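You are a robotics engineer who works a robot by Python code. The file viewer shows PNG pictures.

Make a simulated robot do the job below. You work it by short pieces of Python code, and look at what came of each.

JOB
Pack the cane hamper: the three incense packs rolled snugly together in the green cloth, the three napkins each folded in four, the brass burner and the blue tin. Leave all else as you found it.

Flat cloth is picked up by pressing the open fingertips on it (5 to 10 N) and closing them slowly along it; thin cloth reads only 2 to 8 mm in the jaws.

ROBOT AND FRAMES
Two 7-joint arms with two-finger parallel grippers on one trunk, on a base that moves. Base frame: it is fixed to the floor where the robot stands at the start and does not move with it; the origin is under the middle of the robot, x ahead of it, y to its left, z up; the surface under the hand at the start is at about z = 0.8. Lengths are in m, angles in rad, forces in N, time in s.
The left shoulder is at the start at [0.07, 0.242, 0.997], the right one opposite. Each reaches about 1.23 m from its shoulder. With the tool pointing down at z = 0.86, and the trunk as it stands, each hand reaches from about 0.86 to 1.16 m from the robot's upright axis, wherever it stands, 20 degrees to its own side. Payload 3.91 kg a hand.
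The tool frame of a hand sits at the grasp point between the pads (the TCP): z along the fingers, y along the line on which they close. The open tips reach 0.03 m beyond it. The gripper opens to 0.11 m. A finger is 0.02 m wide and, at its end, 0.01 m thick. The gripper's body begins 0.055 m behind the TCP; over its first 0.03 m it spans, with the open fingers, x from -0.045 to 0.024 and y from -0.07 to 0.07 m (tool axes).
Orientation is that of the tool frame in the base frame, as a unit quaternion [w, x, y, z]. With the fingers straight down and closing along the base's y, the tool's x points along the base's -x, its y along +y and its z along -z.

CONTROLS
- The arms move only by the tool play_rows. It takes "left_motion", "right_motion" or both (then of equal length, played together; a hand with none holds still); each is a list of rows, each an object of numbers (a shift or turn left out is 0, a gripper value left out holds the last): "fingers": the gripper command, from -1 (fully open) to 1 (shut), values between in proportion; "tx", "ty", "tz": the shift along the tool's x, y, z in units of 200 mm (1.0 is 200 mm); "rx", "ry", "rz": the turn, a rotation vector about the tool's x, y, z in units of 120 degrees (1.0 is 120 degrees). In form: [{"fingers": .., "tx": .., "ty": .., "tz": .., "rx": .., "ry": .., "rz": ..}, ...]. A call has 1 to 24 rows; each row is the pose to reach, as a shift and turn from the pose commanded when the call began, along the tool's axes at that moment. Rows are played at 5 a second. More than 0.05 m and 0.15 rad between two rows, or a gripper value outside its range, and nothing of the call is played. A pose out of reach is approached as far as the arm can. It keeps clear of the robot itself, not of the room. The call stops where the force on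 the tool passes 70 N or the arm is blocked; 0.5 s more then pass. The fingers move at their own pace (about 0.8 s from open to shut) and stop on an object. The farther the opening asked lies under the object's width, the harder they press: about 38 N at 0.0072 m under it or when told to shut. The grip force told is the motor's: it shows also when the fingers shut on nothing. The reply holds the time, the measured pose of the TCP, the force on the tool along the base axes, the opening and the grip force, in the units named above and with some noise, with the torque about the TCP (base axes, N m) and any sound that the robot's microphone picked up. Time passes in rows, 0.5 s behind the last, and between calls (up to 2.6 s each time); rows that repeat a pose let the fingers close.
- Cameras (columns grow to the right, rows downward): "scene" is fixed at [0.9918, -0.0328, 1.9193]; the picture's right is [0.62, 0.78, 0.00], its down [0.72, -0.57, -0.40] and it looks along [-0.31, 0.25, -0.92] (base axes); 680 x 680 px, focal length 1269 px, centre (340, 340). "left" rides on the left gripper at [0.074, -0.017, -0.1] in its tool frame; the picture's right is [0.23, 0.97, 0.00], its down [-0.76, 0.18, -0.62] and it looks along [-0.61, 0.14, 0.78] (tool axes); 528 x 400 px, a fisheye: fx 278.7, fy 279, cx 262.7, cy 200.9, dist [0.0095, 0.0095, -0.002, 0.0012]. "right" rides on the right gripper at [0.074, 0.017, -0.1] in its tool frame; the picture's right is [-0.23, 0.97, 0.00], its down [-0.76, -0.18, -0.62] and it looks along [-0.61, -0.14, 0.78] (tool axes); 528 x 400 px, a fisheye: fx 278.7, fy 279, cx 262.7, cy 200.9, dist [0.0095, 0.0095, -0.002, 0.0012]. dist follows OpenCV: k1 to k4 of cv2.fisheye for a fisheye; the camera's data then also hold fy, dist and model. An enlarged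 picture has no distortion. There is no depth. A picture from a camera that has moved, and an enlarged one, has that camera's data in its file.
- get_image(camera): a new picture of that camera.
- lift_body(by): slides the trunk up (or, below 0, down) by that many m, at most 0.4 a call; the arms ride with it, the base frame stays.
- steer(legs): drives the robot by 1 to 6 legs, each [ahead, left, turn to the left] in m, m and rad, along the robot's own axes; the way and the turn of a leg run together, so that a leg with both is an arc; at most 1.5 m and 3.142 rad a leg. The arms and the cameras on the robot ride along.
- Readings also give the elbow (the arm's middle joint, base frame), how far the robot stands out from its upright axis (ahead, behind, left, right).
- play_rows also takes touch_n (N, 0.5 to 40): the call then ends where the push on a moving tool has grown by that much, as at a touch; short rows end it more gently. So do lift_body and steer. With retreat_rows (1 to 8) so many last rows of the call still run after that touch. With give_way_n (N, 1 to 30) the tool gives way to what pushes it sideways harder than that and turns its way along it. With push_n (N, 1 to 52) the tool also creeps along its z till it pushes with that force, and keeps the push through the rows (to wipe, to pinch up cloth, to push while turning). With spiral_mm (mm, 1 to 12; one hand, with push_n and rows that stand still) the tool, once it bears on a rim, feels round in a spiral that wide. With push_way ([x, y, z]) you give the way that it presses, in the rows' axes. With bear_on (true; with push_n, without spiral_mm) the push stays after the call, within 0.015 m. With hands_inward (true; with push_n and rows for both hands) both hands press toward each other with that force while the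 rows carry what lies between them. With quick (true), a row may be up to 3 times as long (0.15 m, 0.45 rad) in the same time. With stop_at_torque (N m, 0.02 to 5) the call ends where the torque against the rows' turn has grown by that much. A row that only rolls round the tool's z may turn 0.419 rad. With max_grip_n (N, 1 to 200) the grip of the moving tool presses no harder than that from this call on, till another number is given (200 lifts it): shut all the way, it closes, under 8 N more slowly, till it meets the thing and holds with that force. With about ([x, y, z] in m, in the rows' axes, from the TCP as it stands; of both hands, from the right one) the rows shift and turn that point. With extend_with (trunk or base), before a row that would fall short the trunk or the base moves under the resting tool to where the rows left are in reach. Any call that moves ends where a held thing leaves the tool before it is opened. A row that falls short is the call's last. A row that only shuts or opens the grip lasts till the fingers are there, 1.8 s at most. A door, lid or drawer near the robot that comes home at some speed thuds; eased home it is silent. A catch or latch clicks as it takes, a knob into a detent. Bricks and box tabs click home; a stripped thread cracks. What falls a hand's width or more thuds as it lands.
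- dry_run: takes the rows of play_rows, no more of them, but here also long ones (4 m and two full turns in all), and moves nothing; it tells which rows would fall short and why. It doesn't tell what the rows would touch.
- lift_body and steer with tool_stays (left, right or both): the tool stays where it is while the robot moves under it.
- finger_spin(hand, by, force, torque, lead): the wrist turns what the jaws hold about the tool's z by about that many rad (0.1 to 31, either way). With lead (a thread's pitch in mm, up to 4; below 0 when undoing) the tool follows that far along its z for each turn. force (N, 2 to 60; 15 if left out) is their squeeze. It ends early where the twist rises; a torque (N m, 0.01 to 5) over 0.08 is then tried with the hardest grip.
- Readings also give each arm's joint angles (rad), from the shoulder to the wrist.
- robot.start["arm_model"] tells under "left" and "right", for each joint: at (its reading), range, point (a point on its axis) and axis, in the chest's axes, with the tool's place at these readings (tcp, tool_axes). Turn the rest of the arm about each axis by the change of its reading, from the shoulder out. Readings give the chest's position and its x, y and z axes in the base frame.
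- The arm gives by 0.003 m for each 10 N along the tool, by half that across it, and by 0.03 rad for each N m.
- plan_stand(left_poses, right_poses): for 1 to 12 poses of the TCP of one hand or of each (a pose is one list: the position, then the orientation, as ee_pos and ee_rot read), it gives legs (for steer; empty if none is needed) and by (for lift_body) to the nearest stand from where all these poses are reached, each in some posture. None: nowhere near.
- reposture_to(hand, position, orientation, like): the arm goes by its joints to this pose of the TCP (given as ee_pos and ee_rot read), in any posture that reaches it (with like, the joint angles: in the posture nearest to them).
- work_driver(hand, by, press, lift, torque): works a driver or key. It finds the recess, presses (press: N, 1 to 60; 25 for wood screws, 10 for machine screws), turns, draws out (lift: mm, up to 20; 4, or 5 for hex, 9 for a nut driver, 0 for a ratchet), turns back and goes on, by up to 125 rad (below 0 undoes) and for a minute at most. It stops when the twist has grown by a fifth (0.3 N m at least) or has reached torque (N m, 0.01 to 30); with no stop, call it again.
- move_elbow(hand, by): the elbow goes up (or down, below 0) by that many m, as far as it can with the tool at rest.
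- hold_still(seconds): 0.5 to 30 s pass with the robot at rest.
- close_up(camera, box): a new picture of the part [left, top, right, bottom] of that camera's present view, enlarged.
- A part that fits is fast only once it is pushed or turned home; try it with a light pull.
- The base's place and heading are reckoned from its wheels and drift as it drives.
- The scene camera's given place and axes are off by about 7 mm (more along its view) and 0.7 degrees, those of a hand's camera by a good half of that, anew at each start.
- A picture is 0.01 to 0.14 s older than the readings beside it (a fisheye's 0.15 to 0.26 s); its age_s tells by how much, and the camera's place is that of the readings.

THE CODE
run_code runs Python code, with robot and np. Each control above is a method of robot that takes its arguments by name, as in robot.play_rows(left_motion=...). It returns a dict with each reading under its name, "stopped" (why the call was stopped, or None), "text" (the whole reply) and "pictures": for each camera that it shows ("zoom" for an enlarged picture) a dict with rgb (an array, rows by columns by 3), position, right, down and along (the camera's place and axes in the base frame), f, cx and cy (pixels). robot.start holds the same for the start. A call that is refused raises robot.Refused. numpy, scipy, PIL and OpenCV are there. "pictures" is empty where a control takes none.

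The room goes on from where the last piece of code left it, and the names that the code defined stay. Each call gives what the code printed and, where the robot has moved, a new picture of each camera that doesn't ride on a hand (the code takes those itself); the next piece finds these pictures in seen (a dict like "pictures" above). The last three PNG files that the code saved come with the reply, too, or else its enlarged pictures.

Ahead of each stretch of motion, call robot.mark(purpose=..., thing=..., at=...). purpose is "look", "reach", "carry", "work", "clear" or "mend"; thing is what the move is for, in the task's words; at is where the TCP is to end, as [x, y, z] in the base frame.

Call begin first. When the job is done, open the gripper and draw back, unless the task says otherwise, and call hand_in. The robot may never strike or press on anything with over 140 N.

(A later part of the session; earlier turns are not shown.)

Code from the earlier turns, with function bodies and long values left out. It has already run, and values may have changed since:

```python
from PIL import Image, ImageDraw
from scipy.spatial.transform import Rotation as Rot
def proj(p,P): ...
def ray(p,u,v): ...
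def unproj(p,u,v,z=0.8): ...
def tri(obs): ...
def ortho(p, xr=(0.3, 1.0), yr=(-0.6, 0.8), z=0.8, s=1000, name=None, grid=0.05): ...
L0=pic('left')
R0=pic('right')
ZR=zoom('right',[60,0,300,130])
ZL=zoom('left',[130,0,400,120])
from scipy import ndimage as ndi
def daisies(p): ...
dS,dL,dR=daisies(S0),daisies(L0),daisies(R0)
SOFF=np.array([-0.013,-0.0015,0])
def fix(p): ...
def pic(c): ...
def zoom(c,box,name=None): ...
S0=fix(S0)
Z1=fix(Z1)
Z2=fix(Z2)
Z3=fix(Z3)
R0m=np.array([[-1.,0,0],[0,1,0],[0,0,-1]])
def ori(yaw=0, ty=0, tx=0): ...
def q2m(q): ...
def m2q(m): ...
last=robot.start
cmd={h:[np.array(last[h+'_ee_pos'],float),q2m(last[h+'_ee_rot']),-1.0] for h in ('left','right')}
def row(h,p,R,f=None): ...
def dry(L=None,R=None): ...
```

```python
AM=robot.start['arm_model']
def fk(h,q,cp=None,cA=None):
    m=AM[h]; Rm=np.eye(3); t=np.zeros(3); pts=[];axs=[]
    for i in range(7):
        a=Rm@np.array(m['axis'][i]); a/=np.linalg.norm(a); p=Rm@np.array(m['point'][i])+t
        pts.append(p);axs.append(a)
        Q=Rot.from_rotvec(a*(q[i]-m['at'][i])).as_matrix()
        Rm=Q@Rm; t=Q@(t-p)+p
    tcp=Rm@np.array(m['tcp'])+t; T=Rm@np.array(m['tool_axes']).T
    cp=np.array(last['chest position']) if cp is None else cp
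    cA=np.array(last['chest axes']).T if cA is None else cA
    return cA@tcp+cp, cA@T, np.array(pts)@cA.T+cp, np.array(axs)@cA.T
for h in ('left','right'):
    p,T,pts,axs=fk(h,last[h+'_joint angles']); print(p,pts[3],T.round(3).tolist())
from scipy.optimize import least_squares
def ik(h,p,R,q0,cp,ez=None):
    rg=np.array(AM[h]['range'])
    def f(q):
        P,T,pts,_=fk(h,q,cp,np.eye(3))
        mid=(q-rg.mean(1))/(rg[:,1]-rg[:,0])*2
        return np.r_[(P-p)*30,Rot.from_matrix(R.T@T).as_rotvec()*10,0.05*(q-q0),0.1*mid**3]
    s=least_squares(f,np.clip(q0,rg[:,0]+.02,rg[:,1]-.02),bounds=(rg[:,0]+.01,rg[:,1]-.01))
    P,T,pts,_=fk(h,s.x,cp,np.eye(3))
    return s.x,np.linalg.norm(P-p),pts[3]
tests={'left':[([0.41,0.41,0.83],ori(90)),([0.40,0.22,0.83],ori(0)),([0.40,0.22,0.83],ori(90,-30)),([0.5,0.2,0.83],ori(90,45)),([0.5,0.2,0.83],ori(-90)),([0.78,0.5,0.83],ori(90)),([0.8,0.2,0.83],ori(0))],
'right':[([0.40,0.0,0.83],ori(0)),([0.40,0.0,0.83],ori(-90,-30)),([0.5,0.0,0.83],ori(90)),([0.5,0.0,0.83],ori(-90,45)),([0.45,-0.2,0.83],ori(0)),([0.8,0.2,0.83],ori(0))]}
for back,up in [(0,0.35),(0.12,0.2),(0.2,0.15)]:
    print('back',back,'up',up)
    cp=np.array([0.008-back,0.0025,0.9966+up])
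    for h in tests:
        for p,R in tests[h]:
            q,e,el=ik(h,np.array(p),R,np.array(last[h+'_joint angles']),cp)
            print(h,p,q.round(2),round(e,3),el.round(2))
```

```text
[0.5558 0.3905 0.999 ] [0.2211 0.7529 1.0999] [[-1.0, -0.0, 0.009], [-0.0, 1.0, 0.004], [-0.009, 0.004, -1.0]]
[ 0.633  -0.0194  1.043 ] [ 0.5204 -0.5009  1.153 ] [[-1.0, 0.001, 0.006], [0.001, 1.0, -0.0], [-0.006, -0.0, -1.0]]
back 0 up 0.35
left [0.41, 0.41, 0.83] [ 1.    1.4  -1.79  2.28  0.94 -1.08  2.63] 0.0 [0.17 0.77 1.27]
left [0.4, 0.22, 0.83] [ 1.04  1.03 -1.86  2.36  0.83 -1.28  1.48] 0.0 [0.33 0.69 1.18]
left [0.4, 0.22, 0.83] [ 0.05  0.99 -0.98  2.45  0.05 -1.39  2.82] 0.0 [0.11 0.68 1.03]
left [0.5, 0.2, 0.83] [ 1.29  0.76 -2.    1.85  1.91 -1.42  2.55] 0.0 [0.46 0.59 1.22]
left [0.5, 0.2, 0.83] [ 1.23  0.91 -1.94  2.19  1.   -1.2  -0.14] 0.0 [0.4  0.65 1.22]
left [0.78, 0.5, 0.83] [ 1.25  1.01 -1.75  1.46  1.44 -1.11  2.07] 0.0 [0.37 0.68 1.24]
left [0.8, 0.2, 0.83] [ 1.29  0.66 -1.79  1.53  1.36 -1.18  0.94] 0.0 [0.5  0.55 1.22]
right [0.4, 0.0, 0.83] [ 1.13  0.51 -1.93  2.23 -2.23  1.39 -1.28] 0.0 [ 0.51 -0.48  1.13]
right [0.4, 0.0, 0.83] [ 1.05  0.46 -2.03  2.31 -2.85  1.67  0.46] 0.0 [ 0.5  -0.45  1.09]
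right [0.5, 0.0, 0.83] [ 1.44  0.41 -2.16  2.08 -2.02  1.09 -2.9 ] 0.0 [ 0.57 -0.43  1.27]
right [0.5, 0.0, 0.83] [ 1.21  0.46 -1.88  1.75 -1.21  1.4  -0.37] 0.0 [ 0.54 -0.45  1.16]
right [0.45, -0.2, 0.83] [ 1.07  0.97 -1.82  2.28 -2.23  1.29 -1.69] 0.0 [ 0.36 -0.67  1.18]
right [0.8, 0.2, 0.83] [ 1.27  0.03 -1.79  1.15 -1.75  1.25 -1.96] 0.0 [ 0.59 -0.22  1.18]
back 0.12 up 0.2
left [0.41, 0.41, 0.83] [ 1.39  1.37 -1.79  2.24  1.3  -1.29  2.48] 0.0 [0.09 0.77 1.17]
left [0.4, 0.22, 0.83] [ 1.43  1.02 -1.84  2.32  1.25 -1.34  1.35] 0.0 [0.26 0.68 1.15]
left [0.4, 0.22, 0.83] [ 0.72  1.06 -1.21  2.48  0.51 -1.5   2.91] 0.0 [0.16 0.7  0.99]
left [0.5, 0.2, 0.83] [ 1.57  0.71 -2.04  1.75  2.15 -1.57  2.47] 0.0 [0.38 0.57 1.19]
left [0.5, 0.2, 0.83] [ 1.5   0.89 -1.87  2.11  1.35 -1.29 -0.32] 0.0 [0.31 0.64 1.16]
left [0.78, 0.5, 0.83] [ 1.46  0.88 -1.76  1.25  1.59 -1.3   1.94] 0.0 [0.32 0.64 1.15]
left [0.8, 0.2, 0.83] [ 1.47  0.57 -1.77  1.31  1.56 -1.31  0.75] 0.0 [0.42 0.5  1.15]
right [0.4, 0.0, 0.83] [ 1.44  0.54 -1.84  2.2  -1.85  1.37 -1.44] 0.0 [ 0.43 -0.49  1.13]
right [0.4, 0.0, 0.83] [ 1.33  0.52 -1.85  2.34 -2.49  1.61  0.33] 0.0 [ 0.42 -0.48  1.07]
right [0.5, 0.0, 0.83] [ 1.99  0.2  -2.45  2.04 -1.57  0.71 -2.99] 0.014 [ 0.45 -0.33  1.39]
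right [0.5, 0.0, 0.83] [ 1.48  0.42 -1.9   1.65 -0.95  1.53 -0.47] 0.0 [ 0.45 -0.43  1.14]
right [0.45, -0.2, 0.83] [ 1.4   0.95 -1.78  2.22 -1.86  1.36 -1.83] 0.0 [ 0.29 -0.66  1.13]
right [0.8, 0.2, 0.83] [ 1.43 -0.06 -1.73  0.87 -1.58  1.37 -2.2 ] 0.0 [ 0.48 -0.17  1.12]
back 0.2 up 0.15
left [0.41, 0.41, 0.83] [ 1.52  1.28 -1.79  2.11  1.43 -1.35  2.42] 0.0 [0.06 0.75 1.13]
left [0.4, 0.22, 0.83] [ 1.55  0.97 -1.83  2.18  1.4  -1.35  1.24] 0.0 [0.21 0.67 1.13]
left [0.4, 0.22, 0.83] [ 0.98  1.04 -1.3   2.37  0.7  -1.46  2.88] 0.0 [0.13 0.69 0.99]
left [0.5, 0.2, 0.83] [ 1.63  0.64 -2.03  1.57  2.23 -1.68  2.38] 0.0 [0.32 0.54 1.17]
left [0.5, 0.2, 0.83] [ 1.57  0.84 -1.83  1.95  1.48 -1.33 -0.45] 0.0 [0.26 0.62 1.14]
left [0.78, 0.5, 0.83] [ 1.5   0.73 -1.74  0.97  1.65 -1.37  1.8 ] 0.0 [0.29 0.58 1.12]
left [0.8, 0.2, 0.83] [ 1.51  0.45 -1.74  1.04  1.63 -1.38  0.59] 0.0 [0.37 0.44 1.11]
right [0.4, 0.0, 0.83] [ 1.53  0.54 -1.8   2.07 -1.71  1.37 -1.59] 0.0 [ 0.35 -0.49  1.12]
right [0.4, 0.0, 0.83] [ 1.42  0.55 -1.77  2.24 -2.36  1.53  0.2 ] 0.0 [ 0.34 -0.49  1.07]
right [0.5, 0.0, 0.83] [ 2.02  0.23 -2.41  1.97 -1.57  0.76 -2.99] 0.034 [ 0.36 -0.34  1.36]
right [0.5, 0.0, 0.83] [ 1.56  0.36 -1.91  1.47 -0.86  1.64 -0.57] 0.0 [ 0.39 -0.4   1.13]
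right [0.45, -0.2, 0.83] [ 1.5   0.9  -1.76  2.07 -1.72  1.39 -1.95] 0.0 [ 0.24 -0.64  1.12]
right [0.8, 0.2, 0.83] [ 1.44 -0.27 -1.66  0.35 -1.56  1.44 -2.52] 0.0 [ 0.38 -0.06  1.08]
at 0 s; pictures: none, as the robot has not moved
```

```python
from scipy.interpolate import PchipInterpolator
from scipy.spatial.transform import Slerp
def w2f(w): return float(np.clip(1-2*w/0.11,-1,1))
def show(r):
    s=f"t={r.get('clock')} stop={r['stopped']}"
    for h in ('left','right'):
        if h+'_ee_pos' in r:
            s+=f"\n {h[0]} p={np.round(r[h+'_ee_pos'],4)} F={np.round(r[h+'_ft_force'],1)} w={r[h+'_width']} g={r[h+'_gripper_force']} err={np.round((np.array(r[h+'_ee_pos'])-cmd[h][0])*1000,1)} a={np.degrees(Rot.from_matrix(cmd[h][1].T@q2m(r[h+'_ee_rot'])).magnitude()):.1f} q={np.round(r[h+'_joint angles'],2)}"
    print(s)
def sync(r,hs=('left','right')):
    for h in hs: cmd[h][0]=np.array(r[h+'_ee_pos'],float); cmd[h][1]=q2m(r[h+'_ee_rot'])
def build(K,v=0.04,w=0.125,nmin=1,ease=True):
    # K: {hand:[(p,R,width),...]} with equally many keys; None keeps the last value
    tr={}
    for h,keys in K.items():
        P=[cmd[h][0]];Rs=[cmd[h][1]];F=[cmd[h][2]]
        for k in keys:
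            k=list(k)+[None]*(3-len(k))
            P.append(P[-1] if k[0] is None else np.array(k[0],float));Rs.append(Rs[-1] if k[1] is None else k[1]);F.append(F[-1] if k[2] is None else w2f(k[2]))
        tr[h]=(np.array(P),Rot.from_matrix(np.array(Rs)),np.array(F))
    n=len(next(iter(K.values()))); vs=np.broadcast_to(v,(n,))
    dur=[max(0.5,max(max(np.linalg.norm(P[i+1]-P[i])/vs[i],(Q[i].inv()*Q[i+1]).magnitude()/w,abs(F[i+1]-F[i])/0.5) for P,Q,F in tr.values())) for i in range(n)]
    T=np.r_[0,np.cumsum(dur)]
    N=max(nmin,int(np.ceil(T[-1]+(1 if ease else 0))))
    while True:
        u=np.arange(1,N+1)/N
        if ease and N>=4:
            sp=np.minimum(1,np.minimum(np.arange(N)+1,N-np.arange(N))/2.0); u=np.cumsum(sp)/sp.sum()
        t=np.clip(u*T[-1],0,T[-1]); out={};ok=True
        for h,(P,Q,F) in tr.items():
            p=PchipInterpolator(T,P)(t); q=Slerp(T,Q)(t); f=np.interp(t,T,F)
            pp=np.vstack([P[0],p]); qq=Rot.concatenate([Q[0],q])
            if np.linalg.norm(np.diff(pp,axis=0),axis=1).max()>0.049 or (qq[:-1].inv()*qq[1:]).magnitude().max()>0.147: ok=False
            out[h]=[(p[i],q[i].as_matrix(),float(f[i])) for i in range(N)]
        if ok: return out
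        N+=1
def play(out,quiet=False,**kw):
    global last
    N=len(next(iter(out.values()))); nc=int(np.ceil(N/24)); cuts=np.round(np.linspace(0,N,nc+1)).astype(int)
    for a,b in zip(cuts[:-1],cuts[1:]):
        r=robot.play_rows(**{h+'_motion':[row(h,*k) for k in out[h][a:b]] for h in out},**kw); last=r
        for h in out: cmd[h]=[np.array(out[h][b-1][0]),out[h][b-1][1],out[h][b-1][2]]
        if r['stopped'] or 'push_n' in kw or 'give_way_n' in kw:
            if not quiet: show(r)
            sync(r,list(out))
            if r['stopped']: return r
        elif b==N and not quiet: show(r)
    return r
def go(L=None,R=None,v=0.04,w=0.125,nmin=1,hold=0,ease=True,test=False,**kw):
    K={}
    if L: K['left']=L
    if R: K['right']=R
    out=build(K,v,w,nmin,ease)
    for h in out: out[h]+= [out[h][-1]]*hold
    if test:
        N=len(next(iter(out.values()))); idx=np.unique(np.round(np.linspace(0,N-1,min(N,24))).astype(int))
        r=robot.dry_run(**{h+'_motion':[row(h,*out[h][i]) for i in idx] for h in out}); print(N,'rows:',r['text']); return r
    return play(out,**kw)
def grip(L=None,R=None,n=2,**kw):
    out={}
    for h,wd in (('left',L),('right',R)):
        if wd is not None: out[h]=[(cmd[h][0],cmd[h][1],w2f(wd))]*n
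    return play(out,**kw)
robot.mark(purpose='reach',thing='incense packs',at=[0.417,0.40,0.835])
r=robot.lift_body(by=0.38,tool_stays='both'); last=r
print(r['text']); show(r)
```

```text
clock: 6.2
left_ee_pos: [0.5644, 0.393, 0.9914]
left_ee_rot: [-0.001, 0.0, 1.0, -0.001]
left_ft_force: [0.2, -0.1, 0.2]
left_torque: [0.01, 0.02, 0.01]
left_width: 0.11
left_gripper_force: 0.2
left_joint angles: [1.765, 1.253, -2.211, 2.199, 1.333, -1.164, 0.976]
left_elbow: [0.268, 0.747, 1.391]
right_ee_pos: [0.6415, -0.0171, 1.037]
right_ee_rot: [-0.001, 0.0, 1.0, -0.001]
right_ft_force: [0.0, -0.1, -0.2]
right_torque: [0.01, 0.0, -0.01]
right_width: 0.11
right_gripper_force: 0.0
right_joint angles: [1.511, 0.565, -1.789, 2.012, -1.731, 1.367, -1.672]
right_elbow: [0.545, -0.501, 1.339]
trunk travel left (down, up): [-0.822, 0.118]
robot x, y, heading: [0.0025, -0.0015, 0.0]
stands out: [0.69, 0.27, 0.84, 0.58]
chest position: [0.0118, 0.0034, 1.3744]
chest axes: [[1.0, -0.0001, -0.0086], [0.0001, 1.0, -0.0025], [0.0086, 0.0025, 1.0]]
t=6.2 stop=None
 l p=[0.5644 0.393  0.9914] F=[ 0.2 -0.1  0.2] w=0.11 g=0.2 err=[ 0.   0.1 -0.8] a=0.2 q=[ 1.76  1.25 -2.21  2.2   1.33 -1.16  0.98]
 r p=[ 0.6415 -0.0171  1.037 ] F=[ 0.  -0.1 -0.2] w=0.11 g=0.0 err=[ 0.1 -0.1 -1. ] a=0.0 q=[ 1.51  0.56 -1.79  2.01 -1.73  1.37 -1.67]
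at 6 s; pictures: scene
```

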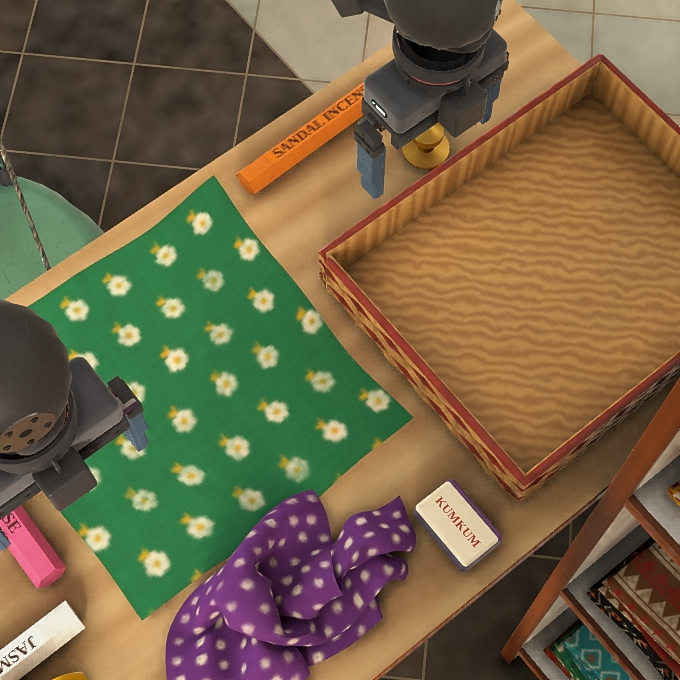

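```python
robot.mark(purpose='reach',thing='sandal and rose incense packs',at=[0.4095,0.398,0.835])
KL=[([0.4095,0.398,0.90],ori(-88),0.05)];KR=[([0.545,-0.076,0.90],ori(0.5),0.046)]
go(KL,KR,test=True)
r=go(KL,KR)
S=pic('scene');Lp=pic('left');Rp=pic('right')
ZL=zoom('left',[100,0,430,250]);ZR=zoom('right',[100,0,430,250])
def mark_tips(p,h,r=None):
    r=r or last
    P=np.array(r[h+'_ee_pos']);T=q2m(r[h+'_ee_rot']);wd=r[h+'_width']
    return np.array([P+T@[sx*0.01,sy*wd/2,0.03] for sx in (-1,1) for sy in (-1,1)])
def annotate(p,pts,name,scale=2):
    I=Image.fromarray(p['rgb']).resize((p['rgb'].shape[1]*scale,p['rgb'].shape[0]*scale),Image.LANCZOS);D=ImageDraw.Draw(I)
    for u,v in (proj(p,np.array(pts)))*scale: D.ellipse([u-3,v-3,u+3,v+3],outline=(255,0,0))
    I.save(name)
annotate(ZL,np.vstack([mark_tips(ZL,'left'),[[0.4095-0.035*d,0.398+d,0.825] for d in (-.105,-.05,0,.05)]]),'a.png')
annotate(ZR,np.vstack([mark_tips(ZR,'right'),[[x,-0.076,0.825] for x in (.5,.545,.6,.626)]]),'b.png')
```

```text
14 rows: every row is in reach
t=10.4 stop=None
 l p=[0.4078 0.3971 0.9016] F=[0.2 0.3 0.1] w=0.0493 g=0.1 err=[-1.7 -0.9  1.6] a=0.4 q=[ 1.39  1.42 -2.13  2.37  0.96 -1.1  -0.42]
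 r p=[ 0.5437 -0.0769  0.9007] F=[-0.1 -0.2 -0.3] w=0.0455 g=0.0 err=[-1.3 -0.9  0.7] a=0.3 q=[ 1.34  0.67 -1.93  2.13 -2.02  1.26 -1.58]
at 10 s; pictures: scene, a.png, b.png
```

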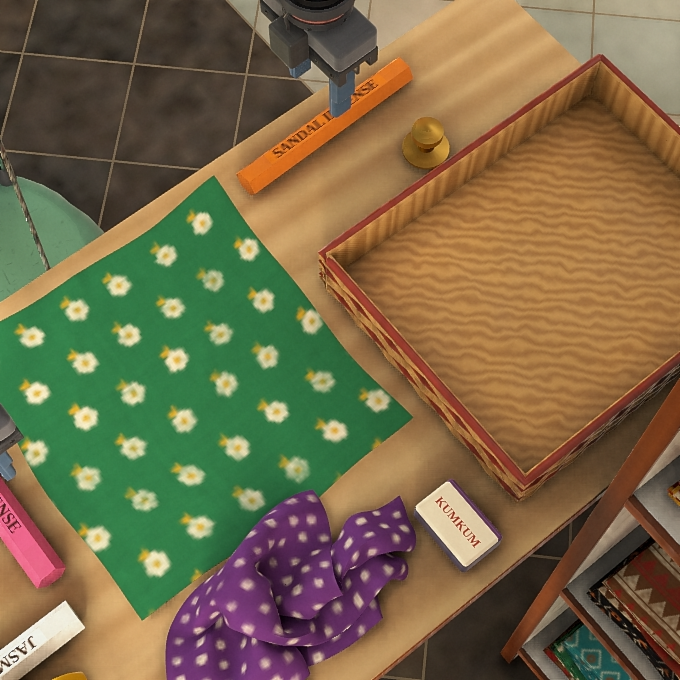

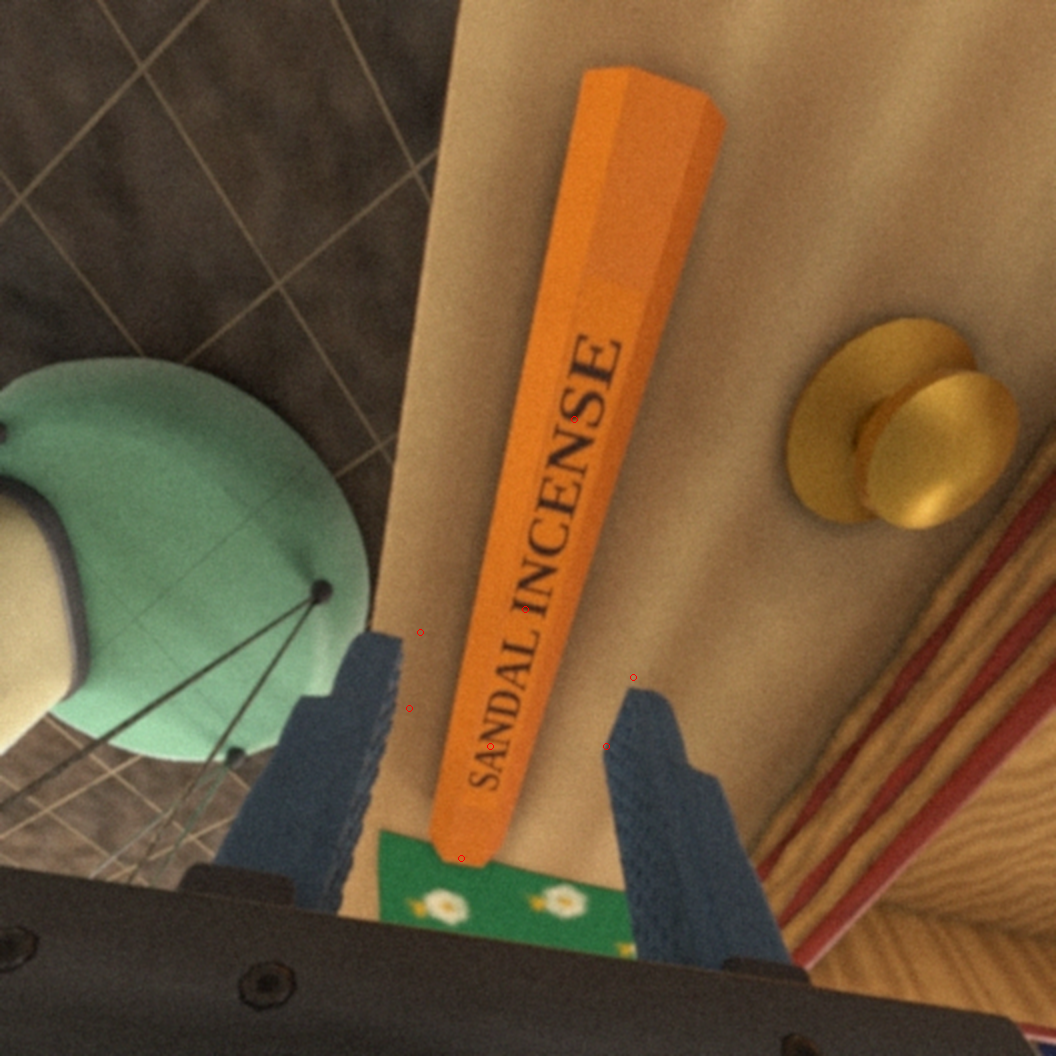

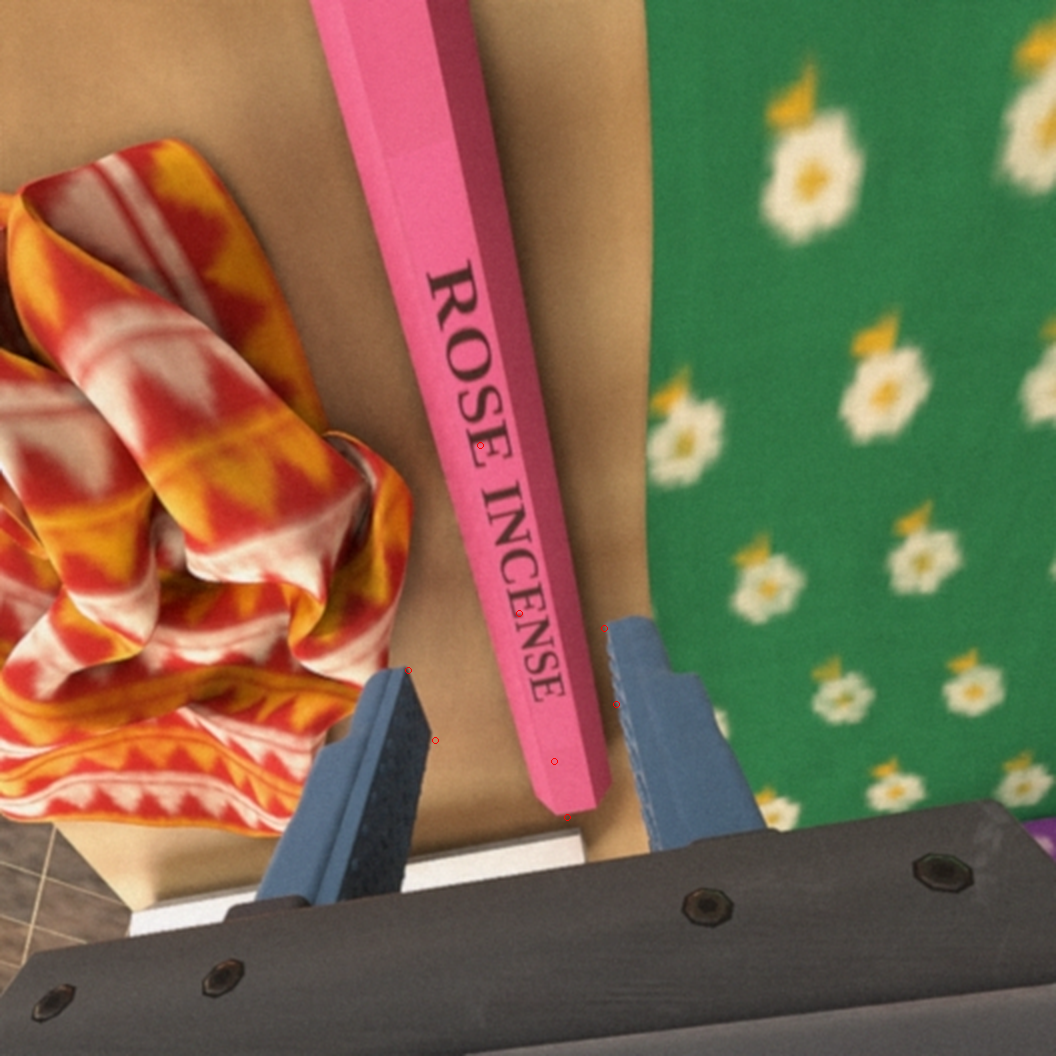

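```python
print('sandal far end',unproj(ZL,314,34,.825),unproj(ZL,353,46,.825),'near end',unproj(ZL,222,432,.825),unproj(ZL,242,433,.825))
print('scene',unproj(S,399,58,.825),unproj(S,408,66,.825))
print('rose end',unproj(ZR,279,407,.825),unproj(ZR,298,404,.825),'other',unproj(Rp,230,10,.825))
ortho(Rp,xr=(0.36,0.7),yr=(-0.32,0.1),z=0.825,s=2000,name='a.png')
r=go([([0.4105,0.398,0.836],ori(-88))],[([0.545,-0.0755,0.836],ori(0.5))],v=0.025)
r=grip(0.0,0.0,n=3,max_grip_n=12)
print(r['text'])
```

```text
sandal far end [0.3991 0.5053 0.825 ] [0.4145 0.5064 0.825 ] near end [0.4072 0.2881 0.825 ] [0.4227 0.2912 0.825 ]
scene [0.3984 0.5043 0.825 ] [0.4119 0.5053 0.825 ]
rose end [ 0.6236 -0.0791  0.825 ] [ 0.6238 -0.065   0.825 ] other [ 0.4648 -0.0782  0.825 ]
t=11.7 stop=None
 l p=[0.4096 0.3973 0.8373] F=[ 0.3  0.2 -0.1] w=0.0493 g=0.1 err=[-0.9 -0.7  1.3] a=0.4 q=[ 1.3   1.34 -2.15  2.28  0.88 -1.01 -0.36]
 r p=[ 0.5437 -0.076   0.8371] F=[-0.1 -0.3  0. ] w=0.0455 g=0.0 err=[-1.3 -0.5  1.1] a=0.3 q=[ 1.27  0.64 -1.97  2.05 -2.09  1.2  -1.58]
t=14.3 stop=None
 l p=[0.4091 0.3969 0.8375] F=[ 0.4 -0.4  1.3] w=0.0288 g=10.9 err=[-1.4 -1.1  1.5] a=0.3 q=[ 1.29  1.34 -2.15  2.28  0.87 -1.01 -0.36]
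 r p=[ 0.5444 -0.0764  0.8373] F=[-0.1 -0.1 -0.2] w=0.029 g=8.8 err=[-0.6 -0.9  1.3] a=0.3 q=[ 1.27  0.64 -1.97  2.05 -2.08  1.2  -1.59]
clock: 14.3
left_ee_pos: [0.4091, 0.3969, 0.8375]
left_ee_rot: [0.001, 0.693, 0.721, 0.001]
left_ft_force: [0.4, -0.4, 1.3]
left_mean force: [0.24, 0.06, 0.32]
left_torque: [-0.07, 0.02, 0.0]
left_width: 0.0288
left_gripper_force: 10.9
left_joint angles: [1.292, 1.34, -2.15, 2.283, 0.871, -1.012, -0.36]
left_elbow: [0.212, 0.762, 1.315]
right_ee_pos: [0.5444, -0.0764, 0.8373]
right_ee_rot: [-0.002, -0.003, 1.0, 0.001]
right_ft_force: [-0.1, -0.1, -0.2]
right_mean force: [-0.06, -0.05, -0.23]
right_torque: [0.0, -0.01, 0.0]
right_width: 0.029
right_gripper_force: 8.8
right_joint angles: [1.272, 0.637, -1.969, 2.051, -2.084, 1.196, -1.587]
right_elbow: [0.501, -0.537, 1.23]
left joints allow a turn about the tool's z of: [2.618, -3.491]
right joints allow a turn about the tool's z of: [5.411, -1.571]
trunk travel left (down, up): [-0.822, 0.118]
robot x, y, heading: [0.0025, -0.0015, 0.0]
stands out: [0.62, 0.27, 0.85, 0.62]
chest position: [0.01, 0.0029, 1.3766]
chest axes: [[1.0, -0.0001, -0.0073], [0.0001, 1.0, -0.0021], [0.0073, 0.0021, 1.0]]
at 14 s; pictures: scene, a.png
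```

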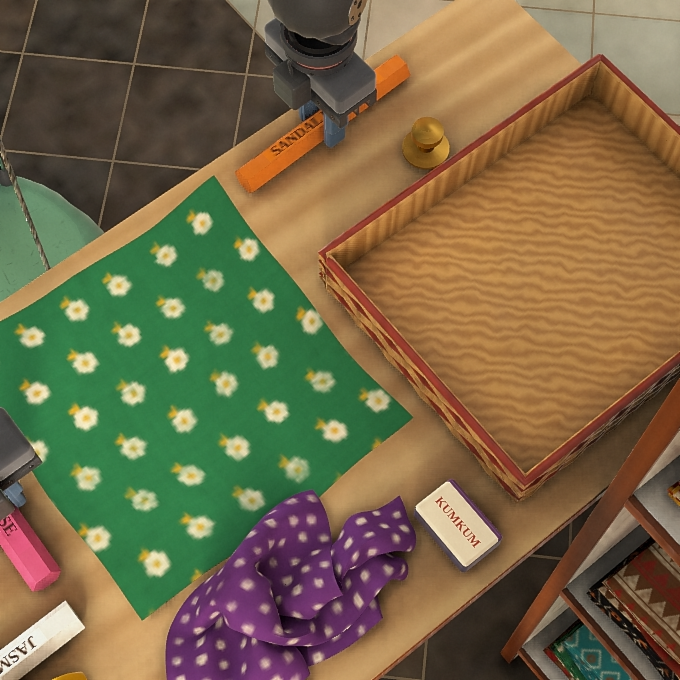

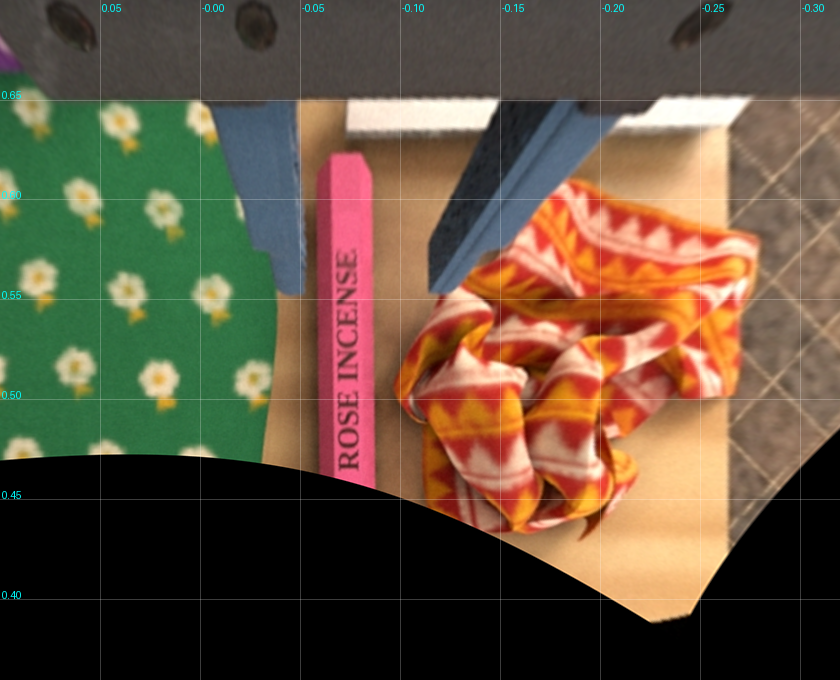

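```python
robot.mark(purpose='carry',thing='rose incense pack',at=[0.539,0.093,0.839])
KL=[([0.4105,0.398,0.86],None),([0.425,0.39,0.89],None),([0.45,0.375,0.90],ori(-90)),([0.455,0.37,0.90],None)]
KR=[([0.545,-0.07,0.895],None),([0.543,0.0,0.91],ori(-40)),([0.539,0.093,0.875],ori(-90)),([0.539,0.093,0.846],None)]
r=go(KL,KR,v=[0.03,0.04,0.04,0.02])
r=go(R=[([0.539,0.093,0.832],None)],v=0.004,touch_n=2.0)
print(r['text'][:300])
```

```text
t=18.5 stop=None
 l p=[0.4538 0.3694 0.9012] F=[ 0.   0.2 -0.3] w=0.0288 g=10.9 err=[-1.2 -0.6  1.2] a=0.2 q=[ 1.4   1.31 -2.1   2.32  1.02 -1.12 -0.42]
 r p=[0.5378 0.0923 0.8473] F=[ 0.1 -0.4 -0.4] w=0.029 g=9.4 err=[-1.2 -0.7  1.3] a=0.2 q=[ 1.07  0.37 -1.71  1.92 -2.13  1.44  0.04]
t=20.1 stop=stopped in row 5 (right hand): the force on the tool changed by as much as was asked; the commanded pose now lies on the row's line, as far along as the tool got
 l p=[0.4542 0.3694 0.901 ] F=[-0.1  0.1 -0.3] w=0.0288 g=10.8 err=[-0.8 -0.6  1. ] a=0.2 q=[ 1.4   1.31 -2.1   2.32  1.02 -1.12 -0.42]
 r p=[0.5374 0.0924 0.837 ] F=[-1.  -0.1  1.4] w=0.029 g=9.6 err=[-1.6 -0.6  5. ] a=0.3 q=[ 1.06  0.37 -1.71  1.91 -2.14  1.43  0.04]
clock: 20.1
left_ee_pos: [0.4542, 0.3694, 0.901]
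left_ee_rot: [0.001, 0.706, 0.708, -0.001]
left_ft_force: [-0.1, 0.1, -0.3]
left_torque: [-0.02, -0.02, 0.0]
left_width: 0.0288
left_gripper_force: 10.8
left_joint angles: [1.405, 1.307, -2.096, 2.32, 1.025, -1.119, -0.415]
left_elbow: [0.236, 0.756,
at 20 s; pictures: scene
```

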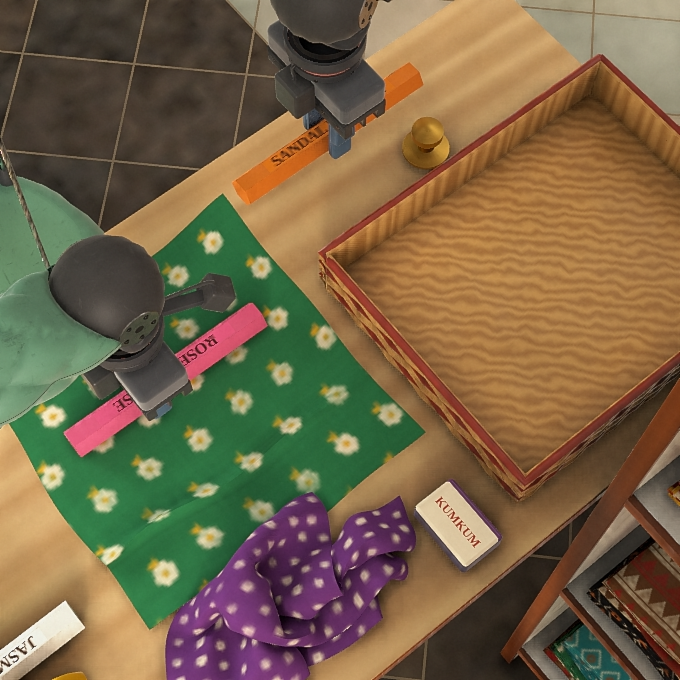

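```python
S=pic('scene');Zs=zoom('scene',[0,180,460,640]);Rp=pic('right')
ortho(Zs,xr=(0.35,0.88),yr=(-0.15,0.35),z=0.801,s=1800,name='a.png')
Image.fromarray(Rp['rgb']).resize((1056,800),Image.LANCZOS).save('b.png')
Z=zoom('scene',[60,380,340,660],'c.png')
```

```text
at 26 s; pictures: a.png, b.png, c.png
```

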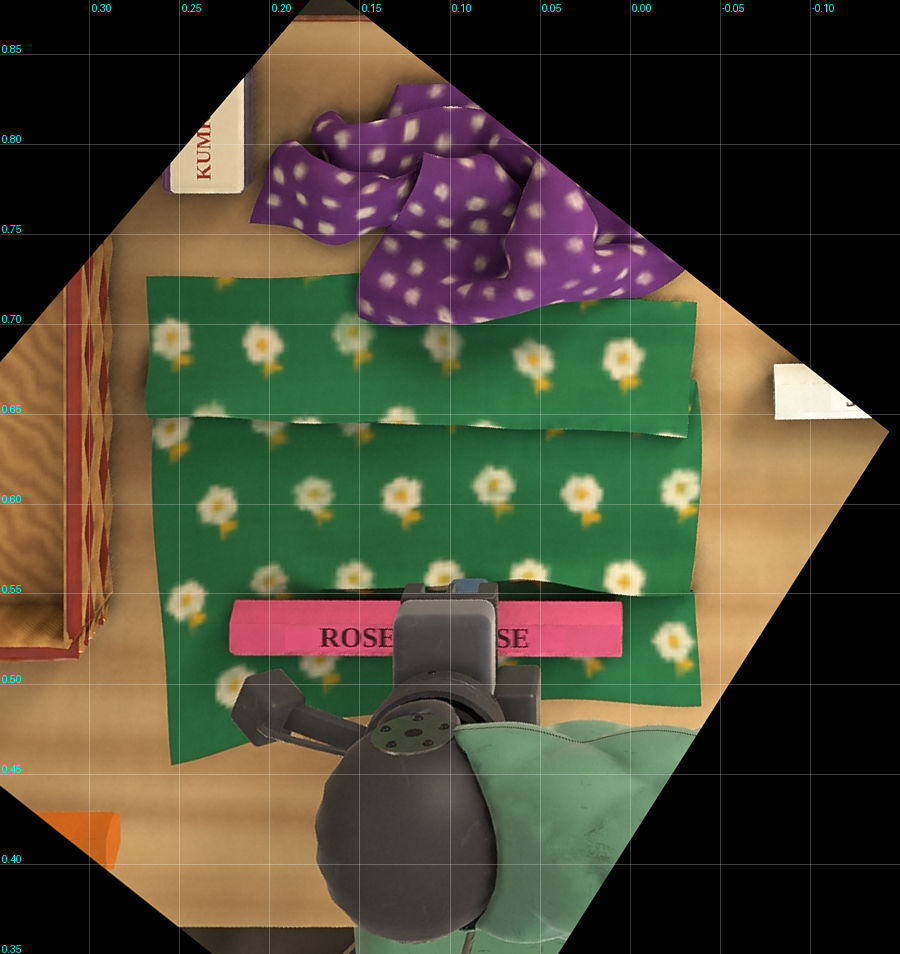

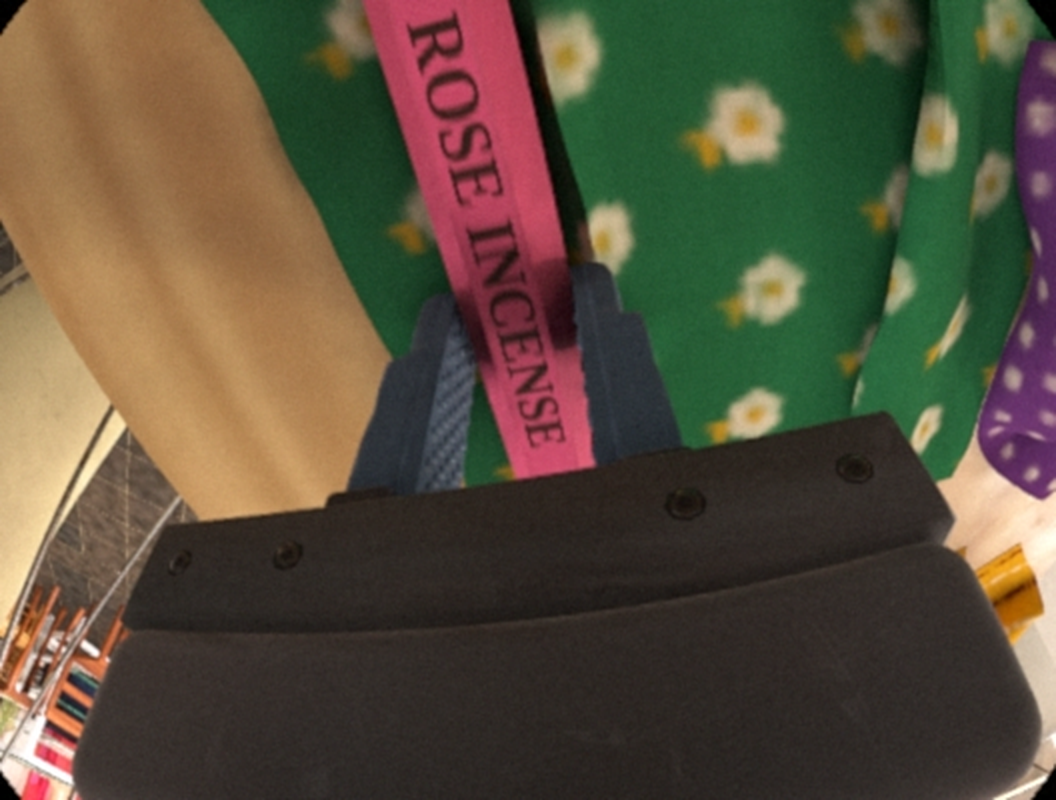

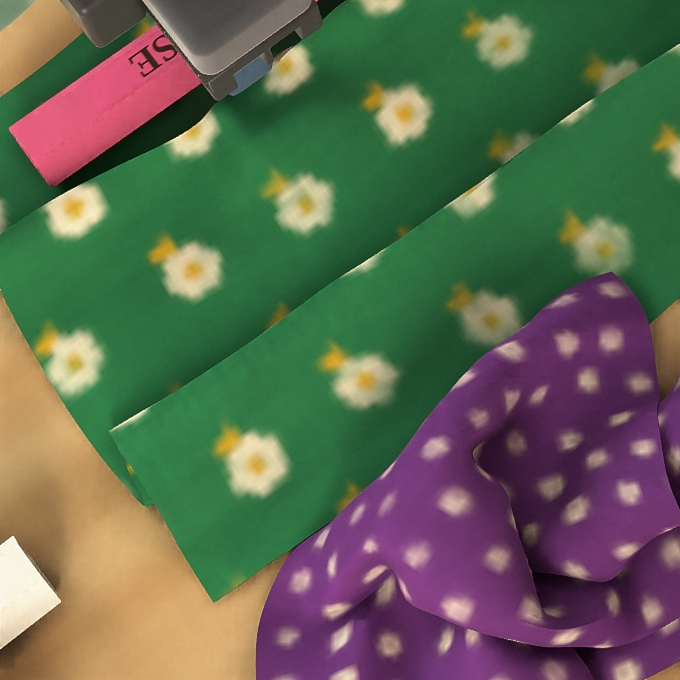

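```python
robot.mark(purpose='mend',thing='green cloth',at=[0.538,0.093,0.875])
r=go(R=[([0.538,0.093,0.875],ori(-90))],v=0.03)
Zs=zoom('scene',[0,180,460,640]);Rp=pic('right');Lp=pic('left')
ortho(Zs,xr=(0.35,0.88),yr=(-0.15,0.35),z=0.801,s=1800,name='a.png')
Image.fromarray(Rp['rgb']).resize((1056,800),Image.LANCZOS).save('b.png')
Image.fromarray(Lp['rgb']).resize((1056,800),Image.LANCZOS).save('c.png')
```

```text
t=26.7 stop=None
 l p=[0.454  0.3694 0.9012] F=[ 0.1  0.2 -0.2] w=0.0288 g=11.0 err=[-1.  -0.6  1.2] a=0.2 q=[ 1.4   1.31 -2.1   2.32  1.02 -1.12 -0.42]
 r p=[0.5387 0.0927 0.8751] F=[-0.2 -0.2 -0.6] w=0.029 g=9.3 err=[ 0.7 -0.3  0.1] a=0.6 q=[ 1.09  0.38 -1.69  1.96 -2.11  1.48  0.07]
at 27 s; pictures: scene, a.png, b.png, c.png
```

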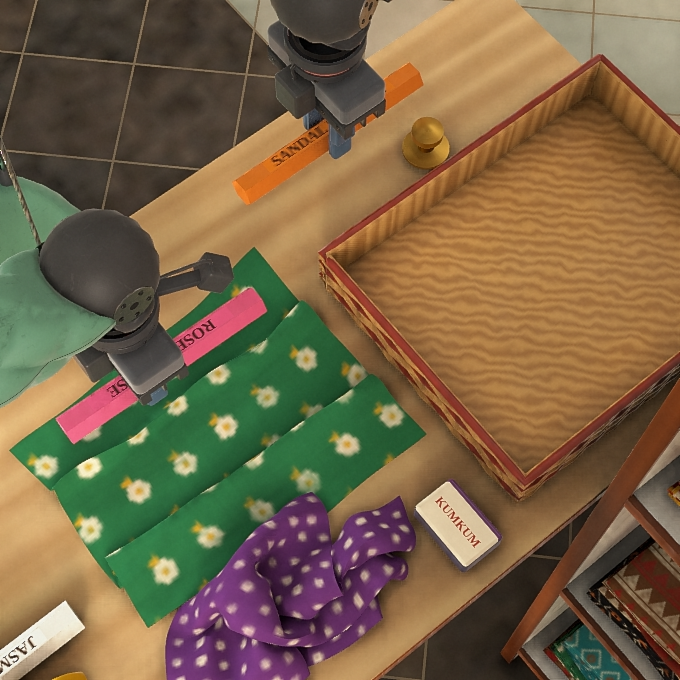

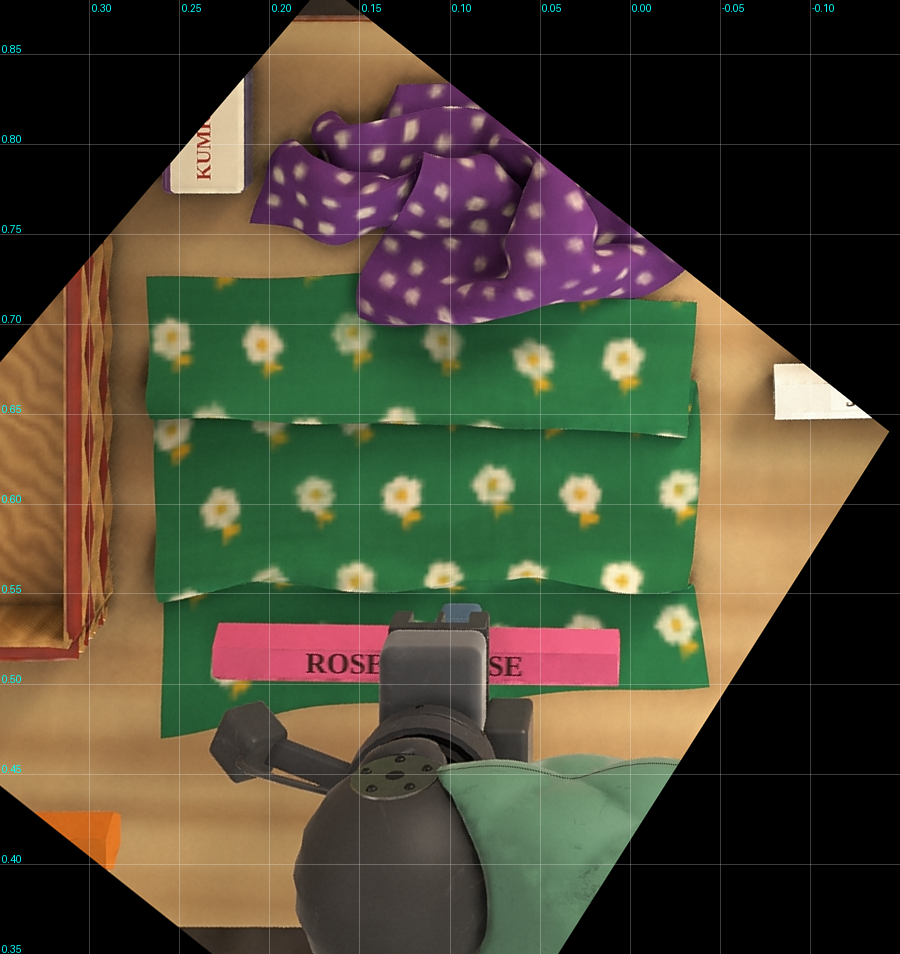

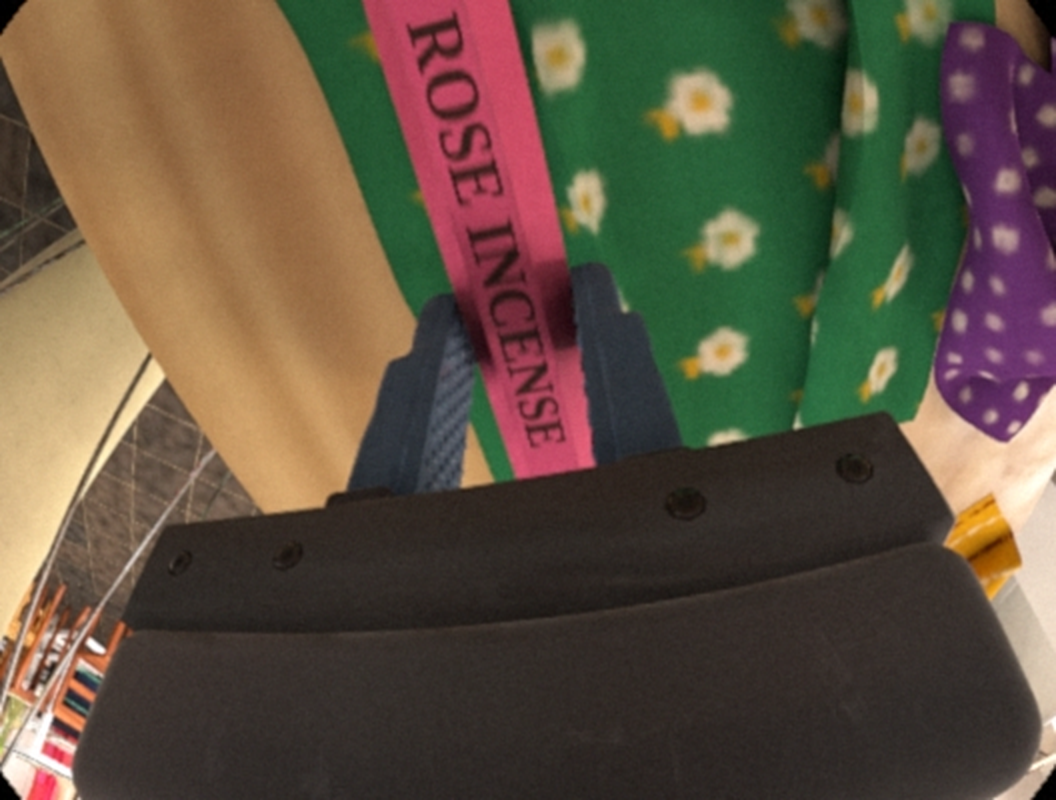

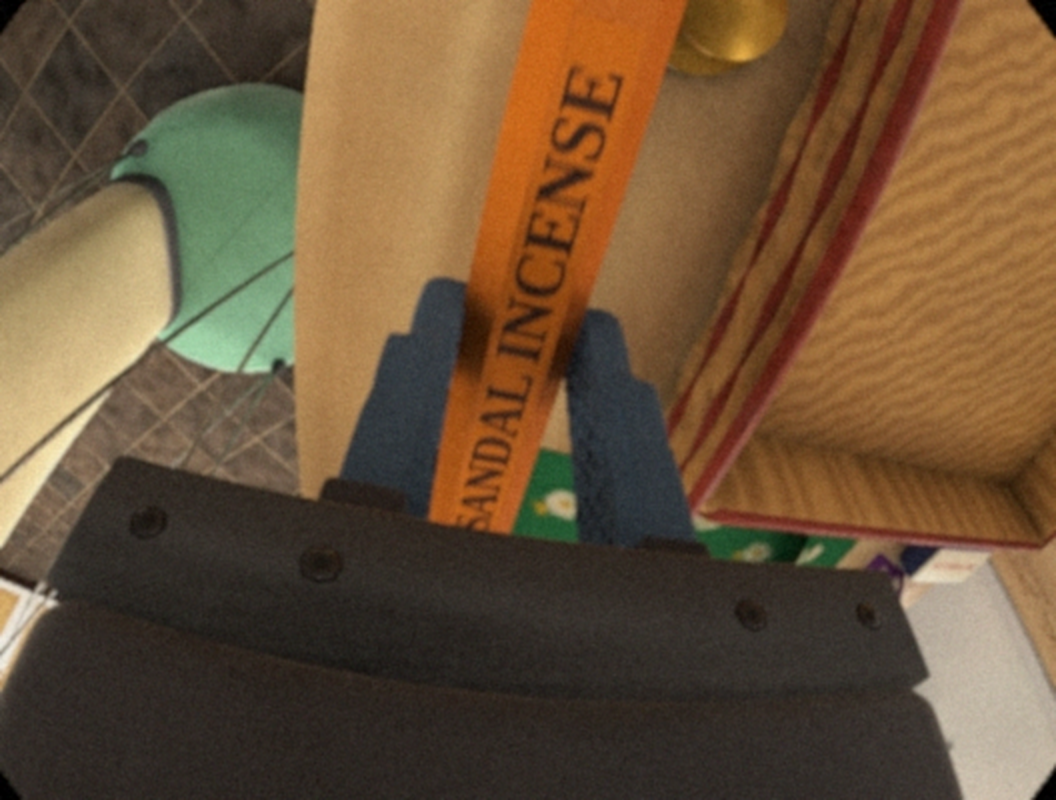

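```python
robot.mark(purpose='mend',thing='green cloth',at=[0.41,0.398,0.837])
r=go([([0.415,0.395,0.875],ori(-90)),([0.41,0.398,0.8365],None)],[([0.545,0.0,0.92],None),([0.55,-0.12,0.93],None)],v=[0.035,0.03])
r=grip(L=0.04,n=2)
robot.mark(purpose='mend',thing='green cloth',at=[0.516,0.118,0.83])
r=go([([0.41,0.395,0.885],None),([0.46,0.25,0.90],None,0.036),([0.516,0.118,0.86],None)],v=[0.03,0.04,0.04])
Zs=zoom('scene',[0,180,460,640]);Lp=pic('left')
ortho(Zs,xr=(0.35,0.88),yr=(-0.15,0.35),z=0.801,s=1800,name='a.png')
ortho(Lp,xr=(0.40,0.7),yr=(0.0,0.3),z=0.801,s=2500,name='b.png',grid=0.02)
```

```text
t=28.8 stop=None
 l p=[0.409  0.397  0.8377] F=[0.  0.1 0.5] w=0.0288 g=11.3 err=[-1.  -1.   1.2] a=0.2 q=[ 1.28  1.34 -2.14  2.28  0.88 -1.01 -0.4 ]
 r p=[ 0.5503 -0.1194  0.9313] F=[-0.1  0.  -0.7] w=0.029 g=9.0 err=[0.3 0.6 1.3] a=0.6 q=[ 1.16  0.79 -1.66  2.18 -2.04  1.43 -0.13]
t=29.6 stop=None
 l p=[0.4085 0.397  0.8377] F=[-0.2  0.1  0. ] w=0.0398 g=0.1 err=[-1.5 -1.   1.2] a=0.3 q=[ 1.28  1.34 -2.14  2.28  0.88 -1.01 -0.4 ]
 r p=[ 0.55   -0.1193  0.9312] F=[-0.1  0.  -0.5] w=0.029 g=9.4 err=[0.  0.7 1.2] a=0.6 q=[ 1.16  0.79 -1.66  2.18 -2.04  1.44 -0.13]
t=33.0 stop=None
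 l p=[0.5162 0.1177 0.8621] F=[ 0.3  0.1 -0.1] w=0.0367 g=0.1 err=[ 0.2 -0.3  2.1] a=0.2 q=[ 1.3   0.74 -1.99  2.16  1.03 -1.21  0.  ]
 r p=[ 0.5495 -0.1207  0.9308] F=[ 0.  -0.2 -0.6] w=0.0288 g=10.6 err=[-0.5 -0.7  0.8] a=0.5 q=[ 1.16  0.8  -1.66  2.19 -2.05  1.43 -0.13]
at 33 s; pictures: scene, a.png, b.png
```

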